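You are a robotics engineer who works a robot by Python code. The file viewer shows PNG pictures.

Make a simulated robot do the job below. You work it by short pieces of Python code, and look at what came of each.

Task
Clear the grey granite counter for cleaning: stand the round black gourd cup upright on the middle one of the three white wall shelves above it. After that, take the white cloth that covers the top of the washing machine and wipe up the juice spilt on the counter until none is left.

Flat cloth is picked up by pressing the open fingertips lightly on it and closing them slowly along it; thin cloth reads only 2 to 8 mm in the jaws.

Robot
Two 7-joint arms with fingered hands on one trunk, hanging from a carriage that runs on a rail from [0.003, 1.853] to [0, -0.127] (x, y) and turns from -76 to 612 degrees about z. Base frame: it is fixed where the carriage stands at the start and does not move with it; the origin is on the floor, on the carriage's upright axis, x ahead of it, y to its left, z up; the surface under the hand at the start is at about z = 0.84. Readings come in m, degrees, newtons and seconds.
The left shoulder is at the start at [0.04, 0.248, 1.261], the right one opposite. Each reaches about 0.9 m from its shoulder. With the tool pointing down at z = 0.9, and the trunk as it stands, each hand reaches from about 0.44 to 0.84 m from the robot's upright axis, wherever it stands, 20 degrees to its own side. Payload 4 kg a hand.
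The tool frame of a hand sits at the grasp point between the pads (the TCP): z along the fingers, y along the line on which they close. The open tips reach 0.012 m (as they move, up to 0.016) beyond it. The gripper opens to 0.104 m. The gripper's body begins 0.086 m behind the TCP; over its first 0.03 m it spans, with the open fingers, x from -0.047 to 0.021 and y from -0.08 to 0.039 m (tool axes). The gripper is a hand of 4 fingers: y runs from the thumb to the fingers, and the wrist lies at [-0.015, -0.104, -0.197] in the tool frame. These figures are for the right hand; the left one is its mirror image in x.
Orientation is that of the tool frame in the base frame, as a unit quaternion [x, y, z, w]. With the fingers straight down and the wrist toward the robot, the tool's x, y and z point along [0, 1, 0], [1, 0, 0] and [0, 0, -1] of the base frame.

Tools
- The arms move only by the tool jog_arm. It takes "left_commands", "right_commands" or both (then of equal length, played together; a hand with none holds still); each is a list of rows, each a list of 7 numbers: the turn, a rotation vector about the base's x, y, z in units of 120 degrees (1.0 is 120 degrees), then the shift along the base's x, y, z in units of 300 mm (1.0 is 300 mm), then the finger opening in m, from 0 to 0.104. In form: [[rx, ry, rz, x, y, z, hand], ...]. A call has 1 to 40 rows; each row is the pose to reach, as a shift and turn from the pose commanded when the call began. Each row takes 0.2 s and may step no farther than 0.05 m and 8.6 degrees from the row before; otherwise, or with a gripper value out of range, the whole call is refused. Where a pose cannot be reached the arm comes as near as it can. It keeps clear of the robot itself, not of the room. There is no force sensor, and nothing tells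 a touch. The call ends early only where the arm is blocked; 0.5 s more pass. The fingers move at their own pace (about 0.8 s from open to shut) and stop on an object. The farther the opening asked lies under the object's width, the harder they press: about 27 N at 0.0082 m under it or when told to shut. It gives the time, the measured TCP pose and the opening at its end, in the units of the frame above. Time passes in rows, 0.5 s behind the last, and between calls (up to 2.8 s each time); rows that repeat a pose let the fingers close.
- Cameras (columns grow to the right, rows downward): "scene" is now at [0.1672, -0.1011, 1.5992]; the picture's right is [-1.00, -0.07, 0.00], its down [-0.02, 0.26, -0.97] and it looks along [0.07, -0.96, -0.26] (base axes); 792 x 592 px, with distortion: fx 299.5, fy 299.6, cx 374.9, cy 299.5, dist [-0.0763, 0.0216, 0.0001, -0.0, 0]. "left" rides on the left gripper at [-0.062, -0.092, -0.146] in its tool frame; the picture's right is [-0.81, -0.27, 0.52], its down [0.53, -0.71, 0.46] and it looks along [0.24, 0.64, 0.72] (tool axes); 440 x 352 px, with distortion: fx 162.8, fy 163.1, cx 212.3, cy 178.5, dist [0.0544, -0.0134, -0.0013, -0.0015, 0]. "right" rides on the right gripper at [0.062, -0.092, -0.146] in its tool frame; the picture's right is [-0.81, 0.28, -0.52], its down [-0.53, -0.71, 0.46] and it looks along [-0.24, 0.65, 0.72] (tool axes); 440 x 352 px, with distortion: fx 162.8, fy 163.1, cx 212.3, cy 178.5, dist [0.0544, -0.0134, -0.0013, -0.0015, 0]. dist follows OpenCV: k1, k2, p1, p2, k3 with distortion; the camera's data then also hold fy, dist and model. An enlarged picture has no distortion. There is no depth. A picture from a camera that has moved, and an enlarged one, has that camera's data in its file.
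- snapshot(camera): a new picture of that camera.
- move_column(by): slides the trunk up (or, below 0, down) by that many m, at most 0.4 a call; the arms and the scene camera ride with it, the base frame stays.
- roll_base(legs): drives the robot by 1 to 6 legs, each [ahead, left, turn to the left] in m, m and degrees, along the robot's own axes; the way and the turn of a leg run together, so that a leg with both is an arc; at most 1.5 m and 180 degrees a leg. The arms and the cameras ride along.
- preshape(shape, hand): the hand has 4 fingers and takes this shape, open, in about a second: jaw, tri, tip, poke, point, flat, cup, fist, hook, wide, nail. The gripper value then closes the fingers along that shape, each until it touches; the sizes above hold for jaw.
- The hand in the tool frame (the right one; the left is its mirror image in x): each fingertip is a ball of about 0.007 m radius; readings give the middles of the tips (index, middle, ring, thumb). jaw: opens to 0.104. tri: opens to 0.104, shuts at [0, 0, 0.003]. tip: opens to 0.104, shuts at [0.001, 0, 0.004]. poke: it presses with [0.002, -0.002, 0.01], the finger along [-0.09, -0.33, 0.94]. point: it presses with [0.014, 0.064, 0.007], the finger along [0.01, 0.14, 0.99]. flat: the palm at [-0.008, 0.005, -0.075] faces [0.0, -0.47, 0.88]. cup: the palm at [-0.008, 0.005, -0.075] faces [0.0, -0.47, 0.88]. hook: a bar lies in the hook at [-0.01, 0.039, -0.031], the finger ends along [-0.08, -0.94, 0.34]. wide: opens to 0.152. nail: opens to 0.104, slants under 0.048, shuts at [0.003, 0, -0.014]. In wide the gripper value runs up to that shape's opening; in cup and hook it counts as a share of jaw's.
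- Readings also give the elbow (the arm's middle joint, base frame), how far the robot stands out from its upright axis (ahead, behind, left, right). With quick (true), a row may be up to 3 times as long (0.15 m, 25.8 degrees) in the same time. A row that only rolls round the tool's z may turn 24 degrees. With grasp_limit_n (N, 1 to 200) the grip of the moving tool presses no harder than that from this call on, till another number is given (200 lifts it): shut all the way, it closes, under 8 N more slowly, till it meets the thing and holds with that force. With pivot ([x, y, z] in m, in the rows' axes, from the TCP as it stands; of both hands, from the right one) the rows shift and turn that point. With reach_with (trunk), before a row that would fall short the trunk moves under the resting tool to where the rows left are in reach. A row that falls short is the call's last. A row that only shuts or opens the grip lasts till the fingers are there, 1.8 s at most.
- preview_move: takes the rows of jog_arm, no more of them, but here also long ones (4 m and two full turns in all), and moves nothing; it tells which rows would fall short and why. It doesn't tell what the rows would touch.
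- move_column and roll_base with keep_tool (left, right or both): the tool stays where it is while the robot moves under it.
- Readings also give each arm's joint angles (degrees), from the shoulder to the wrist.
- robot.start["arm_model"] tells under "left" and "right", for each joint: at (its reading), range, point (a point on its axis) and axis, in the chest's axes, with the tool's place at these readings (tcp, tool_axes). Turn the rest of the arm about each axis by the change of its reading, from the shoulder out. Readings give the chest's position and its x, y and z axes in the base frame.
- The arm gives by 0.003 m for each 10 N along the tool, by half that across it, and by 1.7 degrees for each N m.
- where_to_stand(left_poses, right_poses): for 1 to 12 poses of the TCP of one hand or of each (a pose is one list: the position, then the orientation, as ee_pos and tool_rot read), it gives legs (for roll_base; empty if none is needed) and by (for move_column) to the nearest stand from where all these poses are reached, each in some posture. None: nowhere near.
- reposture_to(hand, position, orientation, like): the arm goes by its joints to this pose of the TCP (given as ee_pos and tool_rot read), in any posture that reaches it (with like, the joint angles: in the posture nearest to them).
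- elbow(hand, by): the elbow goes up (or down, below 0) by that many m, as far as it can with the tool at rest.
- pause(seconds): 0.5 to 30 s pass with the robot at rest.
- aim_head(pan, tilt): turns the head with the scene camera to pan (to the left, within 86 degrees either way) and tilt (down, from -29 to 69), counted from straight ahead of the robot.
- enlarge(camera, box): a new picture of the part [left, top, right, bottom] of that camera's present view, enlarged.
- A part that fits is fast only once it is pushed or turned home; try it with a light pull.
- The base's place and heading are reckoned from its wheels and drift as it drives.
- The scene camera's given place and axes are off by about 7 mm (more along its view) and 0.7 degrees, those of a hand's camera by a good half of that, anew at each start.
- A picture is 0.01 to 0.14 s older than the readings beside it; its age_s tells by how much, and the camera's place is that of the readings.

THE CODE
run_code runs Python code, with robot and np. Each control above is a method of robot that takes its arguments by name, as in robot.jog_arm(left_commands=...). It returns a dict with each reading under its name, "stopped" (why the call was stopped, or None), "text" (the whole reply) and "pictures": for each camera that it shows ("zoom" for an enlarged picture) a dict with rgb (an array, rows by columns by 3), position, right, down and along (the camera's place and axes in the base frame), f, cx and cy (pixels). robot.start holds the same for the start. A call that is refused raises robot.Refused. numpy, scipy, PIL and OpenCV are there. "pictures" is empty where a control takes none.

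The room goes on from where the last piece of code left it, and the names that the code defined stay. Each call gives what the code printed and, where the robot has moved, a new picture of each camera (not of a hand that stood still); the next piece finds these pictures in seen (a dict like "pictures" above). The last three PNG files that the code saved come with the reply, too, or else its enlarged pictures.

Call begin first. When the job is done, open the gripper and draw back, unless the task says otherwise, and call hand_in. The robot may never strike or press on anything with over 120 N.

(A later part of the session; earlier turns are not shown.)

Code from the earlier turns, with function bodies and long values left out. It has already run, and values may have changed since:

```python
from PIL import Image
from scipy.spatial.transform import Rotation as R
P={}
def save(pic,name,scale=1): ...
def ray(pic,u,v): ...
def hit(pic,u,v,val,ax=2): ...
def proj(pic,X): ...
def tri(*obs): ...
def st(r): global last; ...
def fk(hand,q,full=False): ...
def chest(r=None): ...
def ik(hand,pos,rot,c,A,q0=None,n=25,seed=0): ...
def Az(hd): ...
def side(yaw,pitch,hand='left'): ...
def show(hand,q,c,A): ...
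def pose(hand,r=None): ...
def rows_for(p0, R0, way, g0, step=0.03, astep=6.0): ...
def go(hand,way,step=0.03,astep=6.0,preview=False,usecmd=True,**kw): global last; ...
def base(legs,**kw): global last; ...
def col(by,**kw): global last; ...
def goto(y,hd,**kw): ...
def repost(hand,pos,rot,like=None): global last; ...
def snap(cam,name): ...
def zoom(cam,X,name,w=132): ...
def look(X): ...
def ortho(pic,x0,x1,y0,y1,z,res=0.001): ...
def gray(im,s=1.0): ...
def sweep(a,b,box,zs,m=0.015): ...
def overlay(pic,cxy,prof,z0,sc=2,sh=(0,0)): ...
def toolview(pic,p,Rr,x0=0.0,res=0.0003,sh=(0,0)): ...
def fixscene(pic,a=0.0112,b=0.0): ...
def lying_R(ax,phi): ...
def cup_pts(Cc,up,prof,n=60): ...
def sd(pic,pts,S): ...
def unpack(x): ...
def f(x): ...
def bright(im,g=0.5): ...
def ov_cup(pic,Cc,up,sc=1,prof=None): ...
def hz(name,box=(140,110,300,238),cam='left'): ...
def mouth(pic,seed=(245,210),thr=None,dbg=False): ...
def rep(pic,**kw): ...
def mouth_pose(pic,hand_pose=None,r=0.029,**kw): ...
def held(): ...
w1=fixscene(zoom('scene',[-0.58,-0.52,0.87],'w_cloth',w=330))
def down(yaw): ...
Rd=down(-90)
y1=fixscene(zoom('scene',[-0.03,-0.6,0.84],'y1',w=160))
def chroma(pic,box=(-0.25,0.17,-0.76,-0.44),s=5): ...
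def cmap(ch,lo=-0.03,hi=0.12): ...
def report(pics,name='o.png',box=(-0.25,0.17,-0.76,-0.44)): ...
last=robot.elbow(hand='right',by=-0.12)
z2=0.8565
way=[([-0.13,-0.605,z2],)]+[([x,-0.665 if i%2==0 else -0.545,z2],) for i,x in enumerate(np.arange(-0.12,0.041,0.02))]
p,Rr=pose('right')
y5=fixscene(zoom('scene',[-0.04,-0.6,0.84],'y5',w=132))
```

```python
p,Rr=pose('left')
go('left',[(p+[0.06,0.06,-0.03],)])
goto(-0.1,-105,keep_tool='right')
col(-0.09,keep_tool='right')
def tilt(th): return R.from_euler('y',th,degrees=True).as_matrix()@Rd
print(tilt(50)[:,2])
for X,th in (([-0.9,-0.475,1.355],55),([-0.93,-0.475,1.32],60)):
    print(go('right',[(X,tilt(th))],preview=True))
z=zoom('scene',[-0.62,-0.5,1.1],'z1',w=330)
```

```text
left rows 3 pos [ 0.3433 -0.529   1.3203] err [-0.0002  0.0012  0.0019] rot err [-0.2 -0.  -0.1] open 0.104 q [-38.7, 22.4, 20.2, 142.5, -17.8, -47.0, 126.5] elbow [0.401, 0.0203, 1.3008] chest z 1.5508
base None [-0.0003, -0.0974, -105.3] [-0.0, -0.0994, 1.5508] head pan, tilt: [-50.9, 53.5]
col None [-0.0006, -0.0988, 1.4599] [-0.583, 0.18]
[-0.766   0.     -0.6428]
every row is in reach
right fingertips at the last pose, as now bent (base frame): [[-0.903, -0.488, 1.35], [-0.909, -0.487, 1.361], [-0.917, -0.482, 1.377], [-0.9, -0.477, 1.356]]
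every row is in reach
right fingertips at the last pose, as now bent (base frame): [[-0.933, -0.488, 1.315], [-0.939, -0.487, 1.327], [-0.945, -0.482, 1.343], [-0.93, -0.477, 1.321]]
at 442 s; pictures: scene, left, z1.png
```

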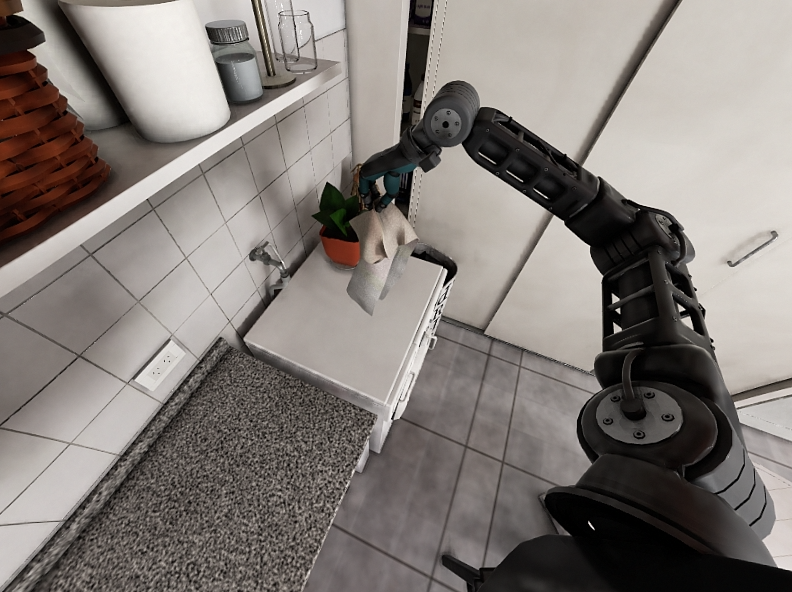

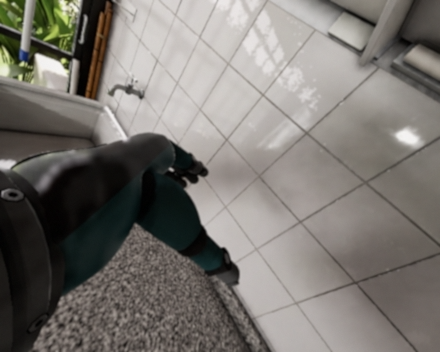

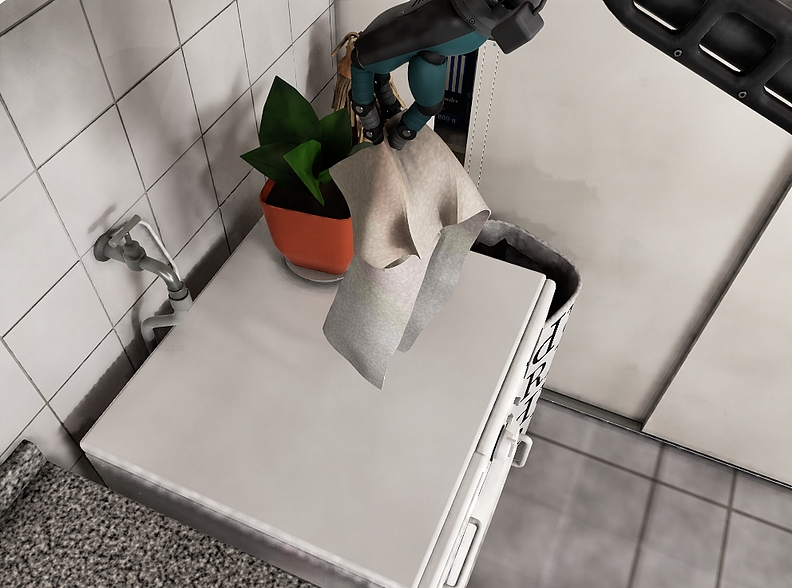

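```python
go('right',[([-0.89,-0.46,1.36],tilt(50))],step=0.02,astep=4)
last=robot.pause(seconds=1.5)
z=zoom('scene',[-0.85,-0.5,1.08],'z1',w=260)
```

```text
right rows 16 pos [-0.8909 -0.4604  1.3595] err [-0.0009 -0.0004 -0.0005] rot err [-0.   0.1 -0. ] open 0.0061 q [39.2, 78.0, -22.2, 74.8, 53.5, -48.7, -37.6] elbow [-0.5738, -0.0597, 1.4151] chest z 1.46
at 447 s; pictures: scene, right, z1.png
```

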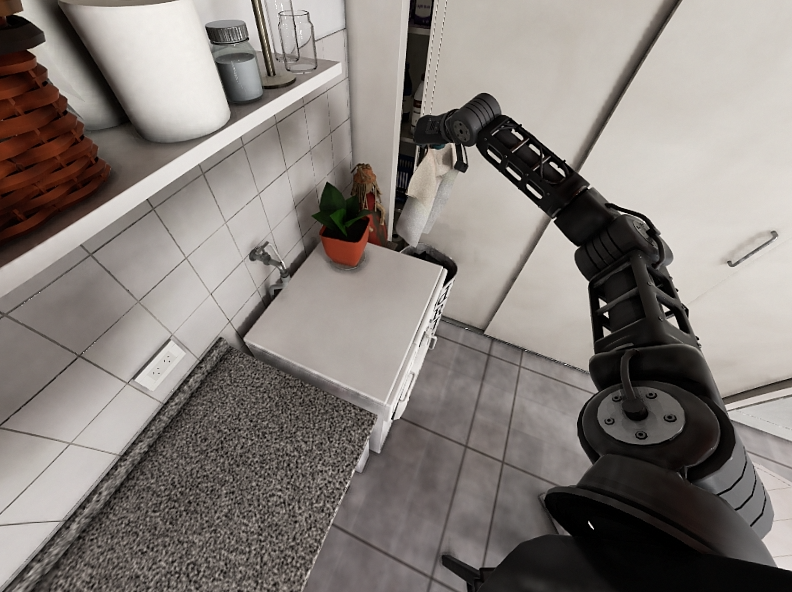

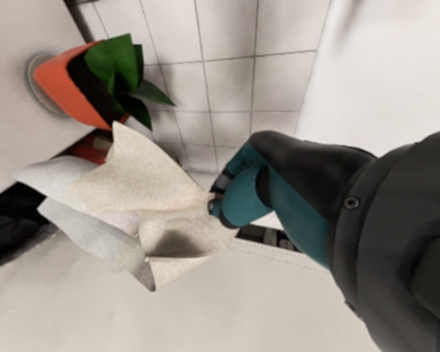

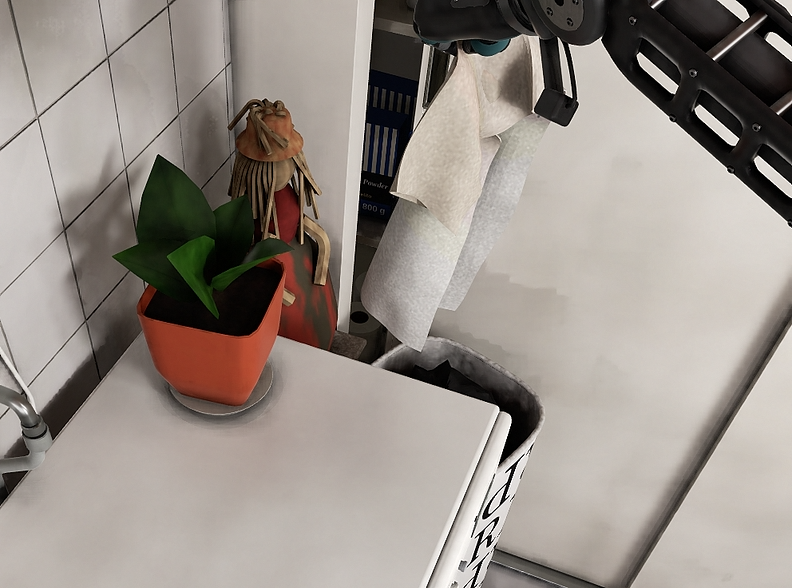

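```python
zz=fixscene(P['z1']);hr=seen['right']
for a,b in (((420,351),(14,177)),((455,312),(38,203)),((362,302),(55,155)),((362,302),(14,177)),((420,351),(38,203))):
    print(a,b,tri((zz,*a),(hr,*b)))
```

```text
(420, 351) (14, 177) (array([-0.9184, -0.4687,  0.9663]), [0.005, 0.005])
(455, 312) (38, 203) (array([-0.9592, -0.4444,  1.0076]), [0.0073, 0.0073])
(362, 302) (55, 155) (array([-0.9038, -0.5343,  1.0248]), [0.008, 0.008])
(362, 302) (14, 177) (array([-0.882 , -0.494 ,  1.0472]), [0.0393, 0.0393])
(420, 351) (38, 203) (array([-1.0593, -0.4925,  0.8296]), [0.0028, 0.0028])
at 447 s; pictures: none, as the robot has not moved
```

```python
go('right',[([-0.85,-0.47,1.3],tilt(42)),([-0.845,-0.475,1.215],tilt(40)),([-0.76,-0.48,1.14],tilt(25))],step=0.015,astep=4)
col(-0.1,keep_tool='right')
go('right',[([-0.66,-0.48,1.085],tilt(0))],step=0.015,astep=4)
look([-0.65,-0.5,0.9])
z=zoom('scene',[-0.68,-0.5,0.93],'z1',w=300)
```

```text
right rows 19 pos [-0.7619 -0.4805  1.1375] err [-0.0019 -0.0005 -0.0025] rot err [-0.   0.2 -0.2] open 0.006 q [19.3, 74.0, -25.2, 81.7, 61.9, -40.6, -17.7] elbow [-0.5634, -0.049, 1.3731] chest z 1.46
col None [0.0004, -0.0995, 1.363] [-0.483, 0.28]
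right rows 8 pos [-0.6592 -0.481   1.0841] err [ 0.0008 -0.001  -0.0009] rot err [ 0.  -0.2  0.1] open 0.006 q [18.9, 78.4, -21.2, 88.0, 89.2, -52.0, -16.6] elbow [-0.5685, -0.0409, 1.2985] chest z 1.363
at 458 s; pictures: scene, right, left, z1.png
```

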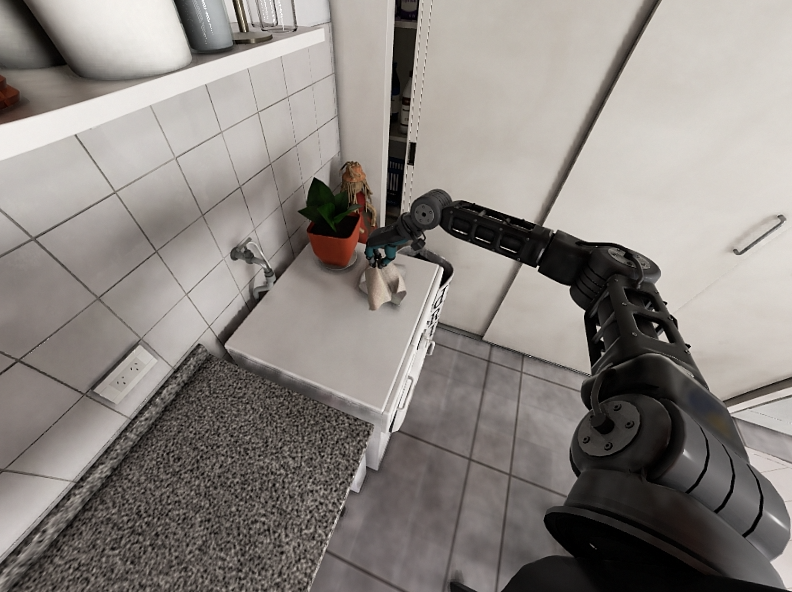

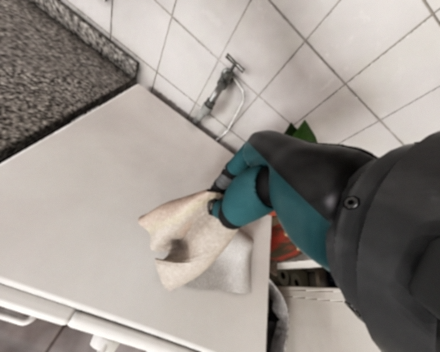

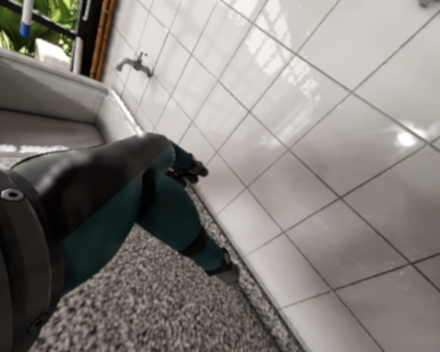

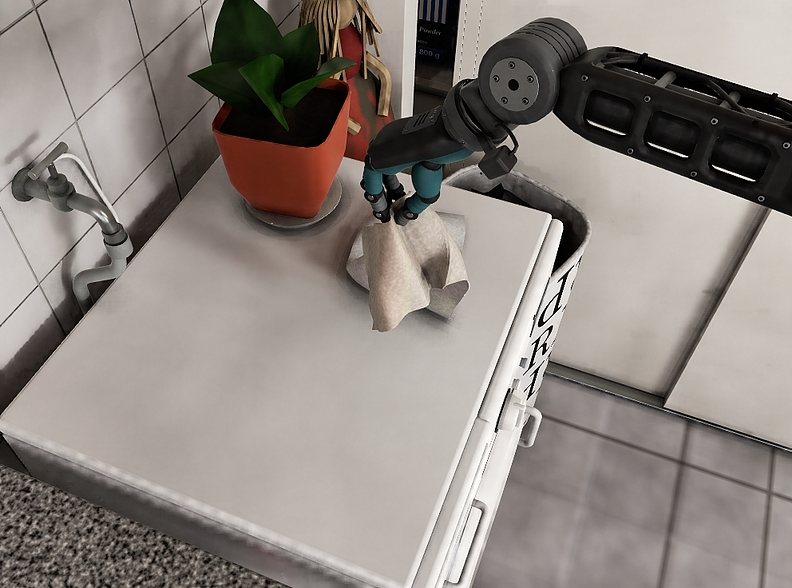

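```python
go('right',[([-0.55,-0.485,1.04],tilt(-20)),([-0.55,-0.485,0.96],tilt(-15)),([-0.54,-0.485,0.89],tilt(0))],step=0.015,astep=4)
z=zoom('scene',[-0.62,-0.5,0.88],'z1',w=260)
```

```text
right rows 19 pos [-0.5405 -0.4858  0.8899] err [-0.0005 -0.0008 -0.0001] rot err [0.2 0.  0.2] open 0.0059 q [10.6, 64.1, -33.5, 92.3, 60.4, -34.7, 2.8] elbow [-0.537, -0.0491, 1.2147] chest z 1.3611
at 463 s; pictures: scene, right, z1.png
```

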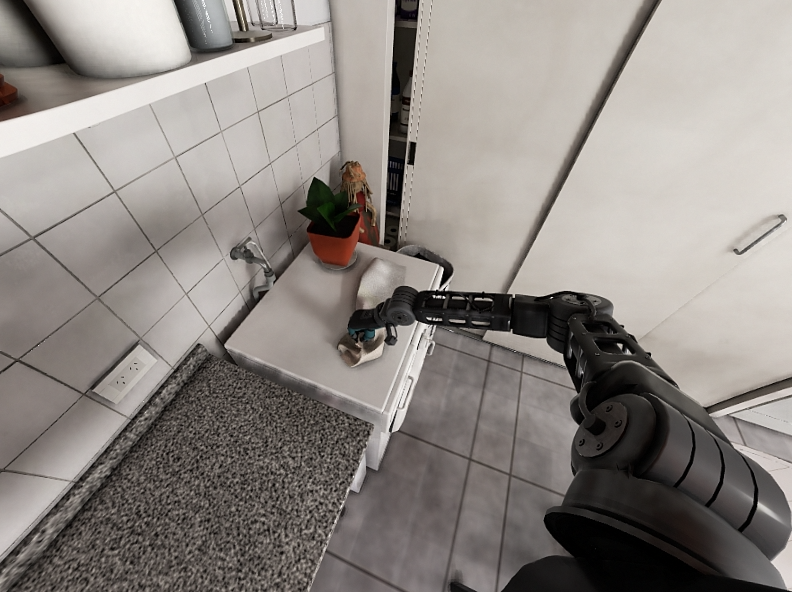

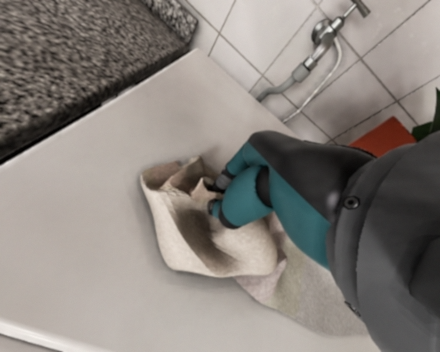

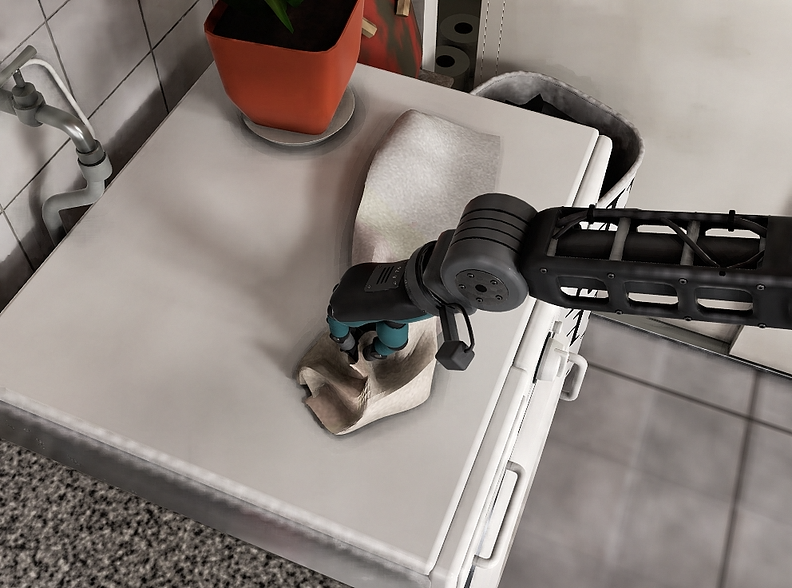

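```python
go('right',[([-0.535,-0.482,0.883],Rd,None,2),(None,None,0.06,6),([-0.535,-0.482,0.887],None,0.09,3),([-0.535,-0.482,1.0],None,0.09,7)])
go('right',[([-0.55,-0.3,1.13],Rd,0.104)],step=0.03)
z=fixscene(zoom('scene',[-0.66,-0.5,0.88],'z1',w=280))
Image.fromarray(np.hstack([ortho(w1,-1.05,-0.2,-0.95,-0.25,0.865,0.0012),ortho(z,-1.05,-0.2,-0.95,-0.25,0.865,0.0012)])).save('o.png')
```

```text
right rows 18 pos [-0.5337 -0.4818  0.9988] err [ 0.0013  0.0002 -0.0012] rot err [0.1 0.  0.2] open 0.09 q [10.7, 76.1, -27.5, 105.6, 66.1, -41.9, 9.8] elbow [-0.5598, -0.0346, 1.2793] chest z 1.361
right rows 8 pos [-0.5476 -0.3006  1.1288] err [ 0.0024 -0.0006 -0.0012] rot err [ 0.1 -0.1  0.3] open 0.104 q [38.6, 128.4, -64.7, 130.6, 118.1, -21.9, -22.4] elbow [-0.4837, 0.0957, 1.5056] chest z 1.3606
at 470 s; pictures: scene, right, z1.png, o.png
```

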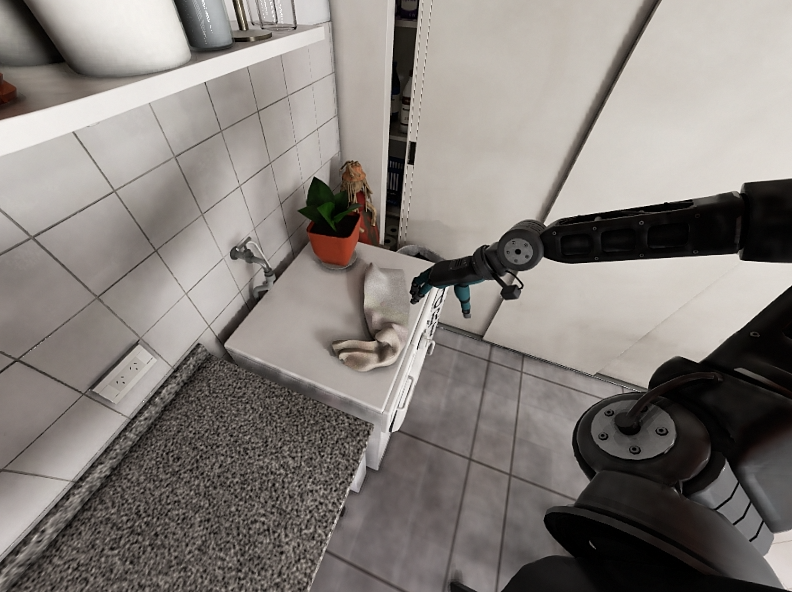

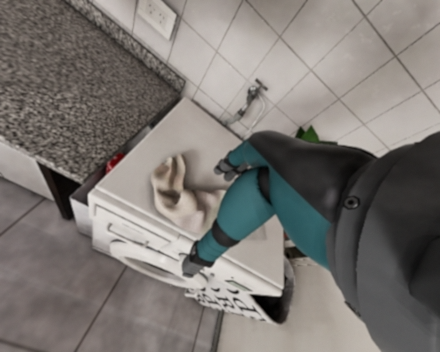

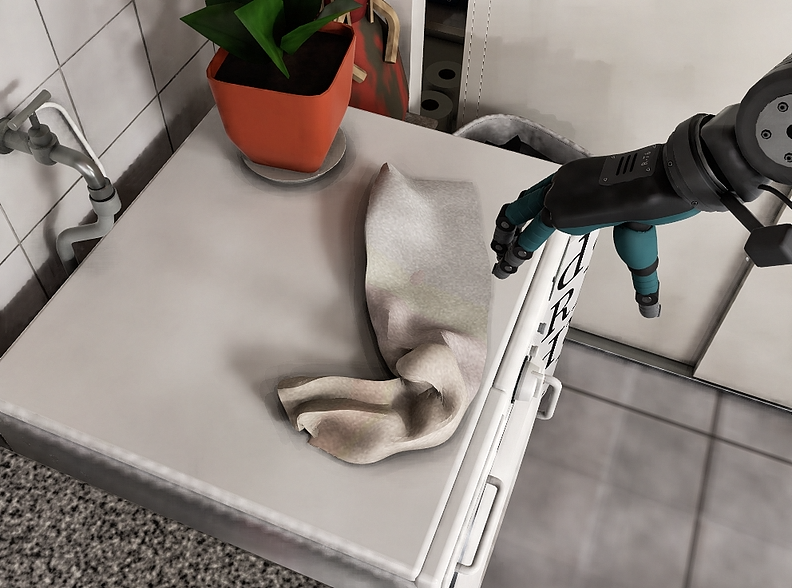

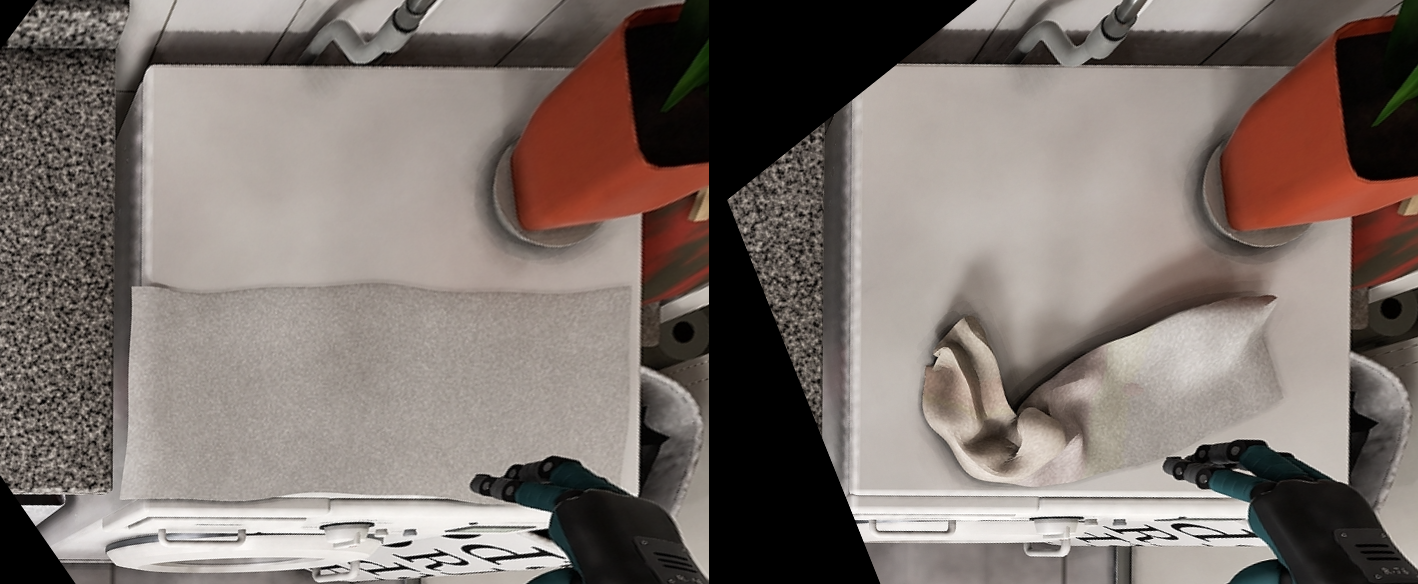

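```python
goto(0.25,-90)
col(0.25)
last=robot.pause(seconds=3)
robot.aim_head(pan=0,tilt=5)
zoom('scene',[-0.02,-0.72,1.85],'fin_shelf',w=560)
robot.aim_head(pan=0,tilt=48)
fz=fixscene(zoom('scene',[-0.15,-0.6,0.85],'fin_counter',w=480))
fz2=fixscene(zoom('scene',[0.16,-0.62,0.85],'fin_counter2',w=290))
import os;os.remove('fin_counter2.png')
ch,im=chroma(fz2,(-0.33,0.66,-0.87,-0.38));Image.fromarray(cmap(ch)).save('o.png')
st(last)
```

```text
base None [-0.0004, 0.25, -89.9] [0.0002, 0.2508, 1.3595] head pan, tilt: [-52.9, 50.4]
col None [0.0008, 0.2512, 1.6087] [-0.733, 0.03]
stopped : None
t : 480.2
left_ee_pos : [0.4298, -0.1756, 1.3805]
left_tool_rot : [0.626, 0.528, -0.44, 0.368]
left_opening : 0.104
left_joint angles : [-38.4, 22.5, 20.1, 142.6, -17.6, -47.5, 126.3]
left_elbow : [0.3846, 0.3741, 1.3597]
right_ee_pos : [-0.4749, -0.0883, 1.3787]
right_tool_rot : [0.991, 0.136, -0.001, -0.001]
right_opening : 0.1041
right_joint angles : [38.5, 128.4, -64.5, 130.6, 117.9, -22.0, -22.1]
right_elbow : [-0.5202, 0.3096, 1.7584]
robot x, y, heading : [-0.0004, 0.25, -89.9]
chest position : [0.0008, 0.2512, 1.6088]
trunk travel left (down, up) : [-0.733, 0.03]
stands out : [0.454, 0.185, 0.509, 0.597]
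at 483 s; pictures: scene, right, left, fin_shelf.png, fin_counter.png, o.png
```

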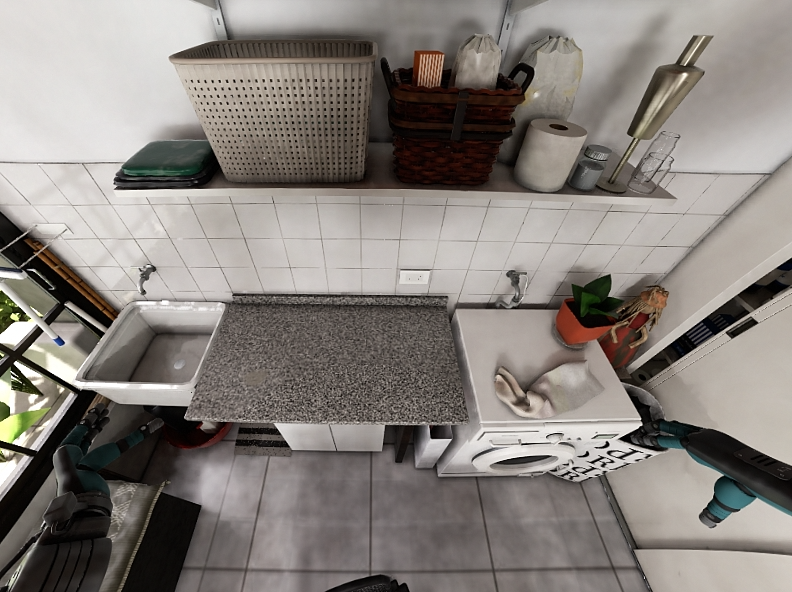

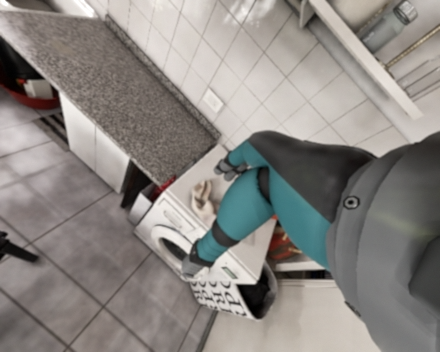

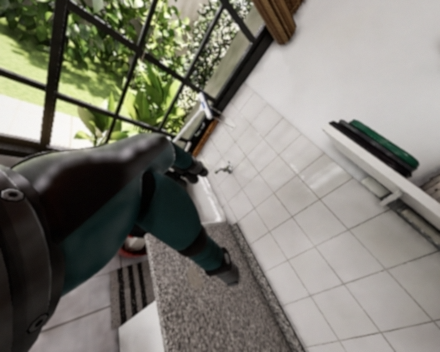

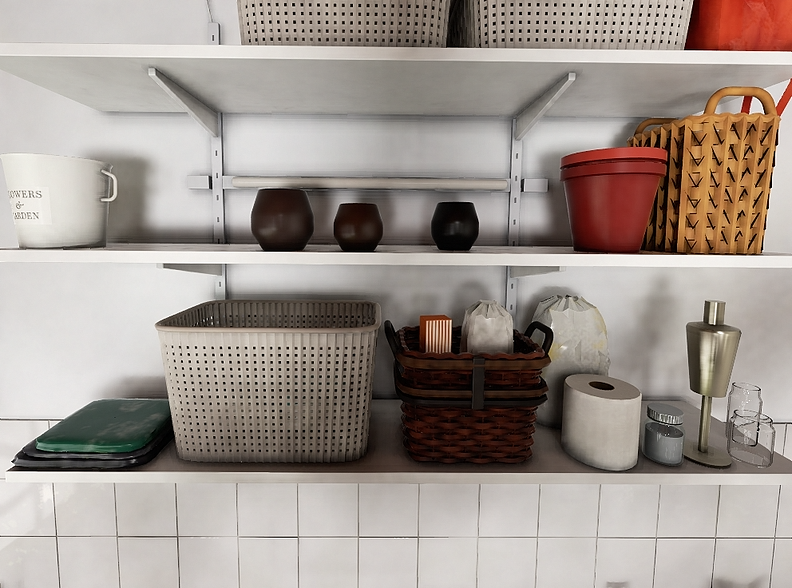

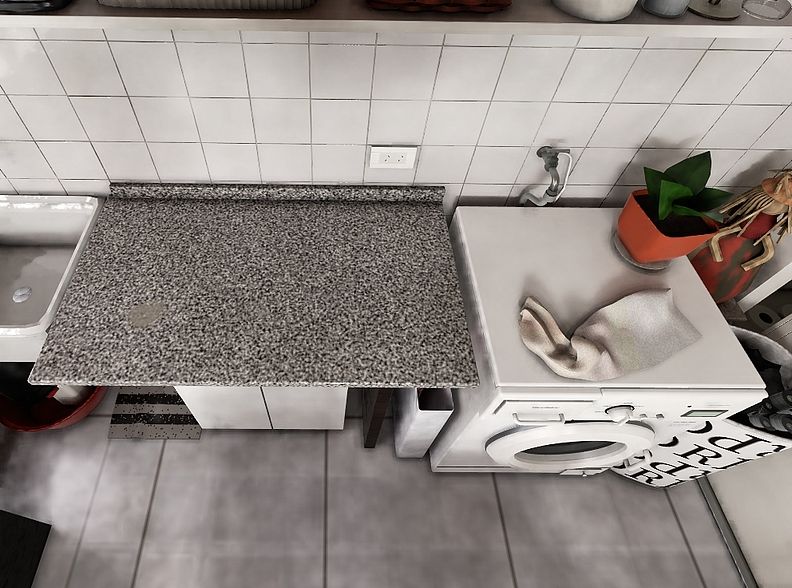

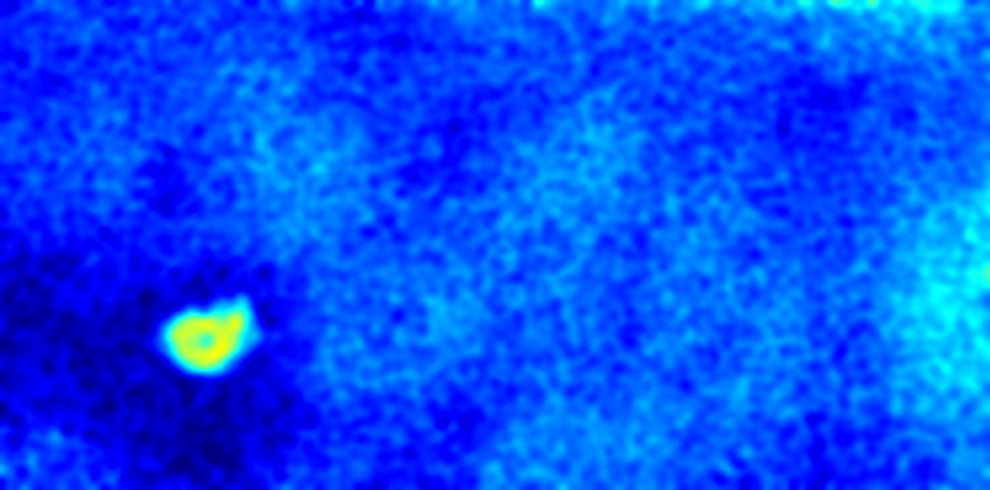

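Request:
hand_in()

```text
Handed in.
```

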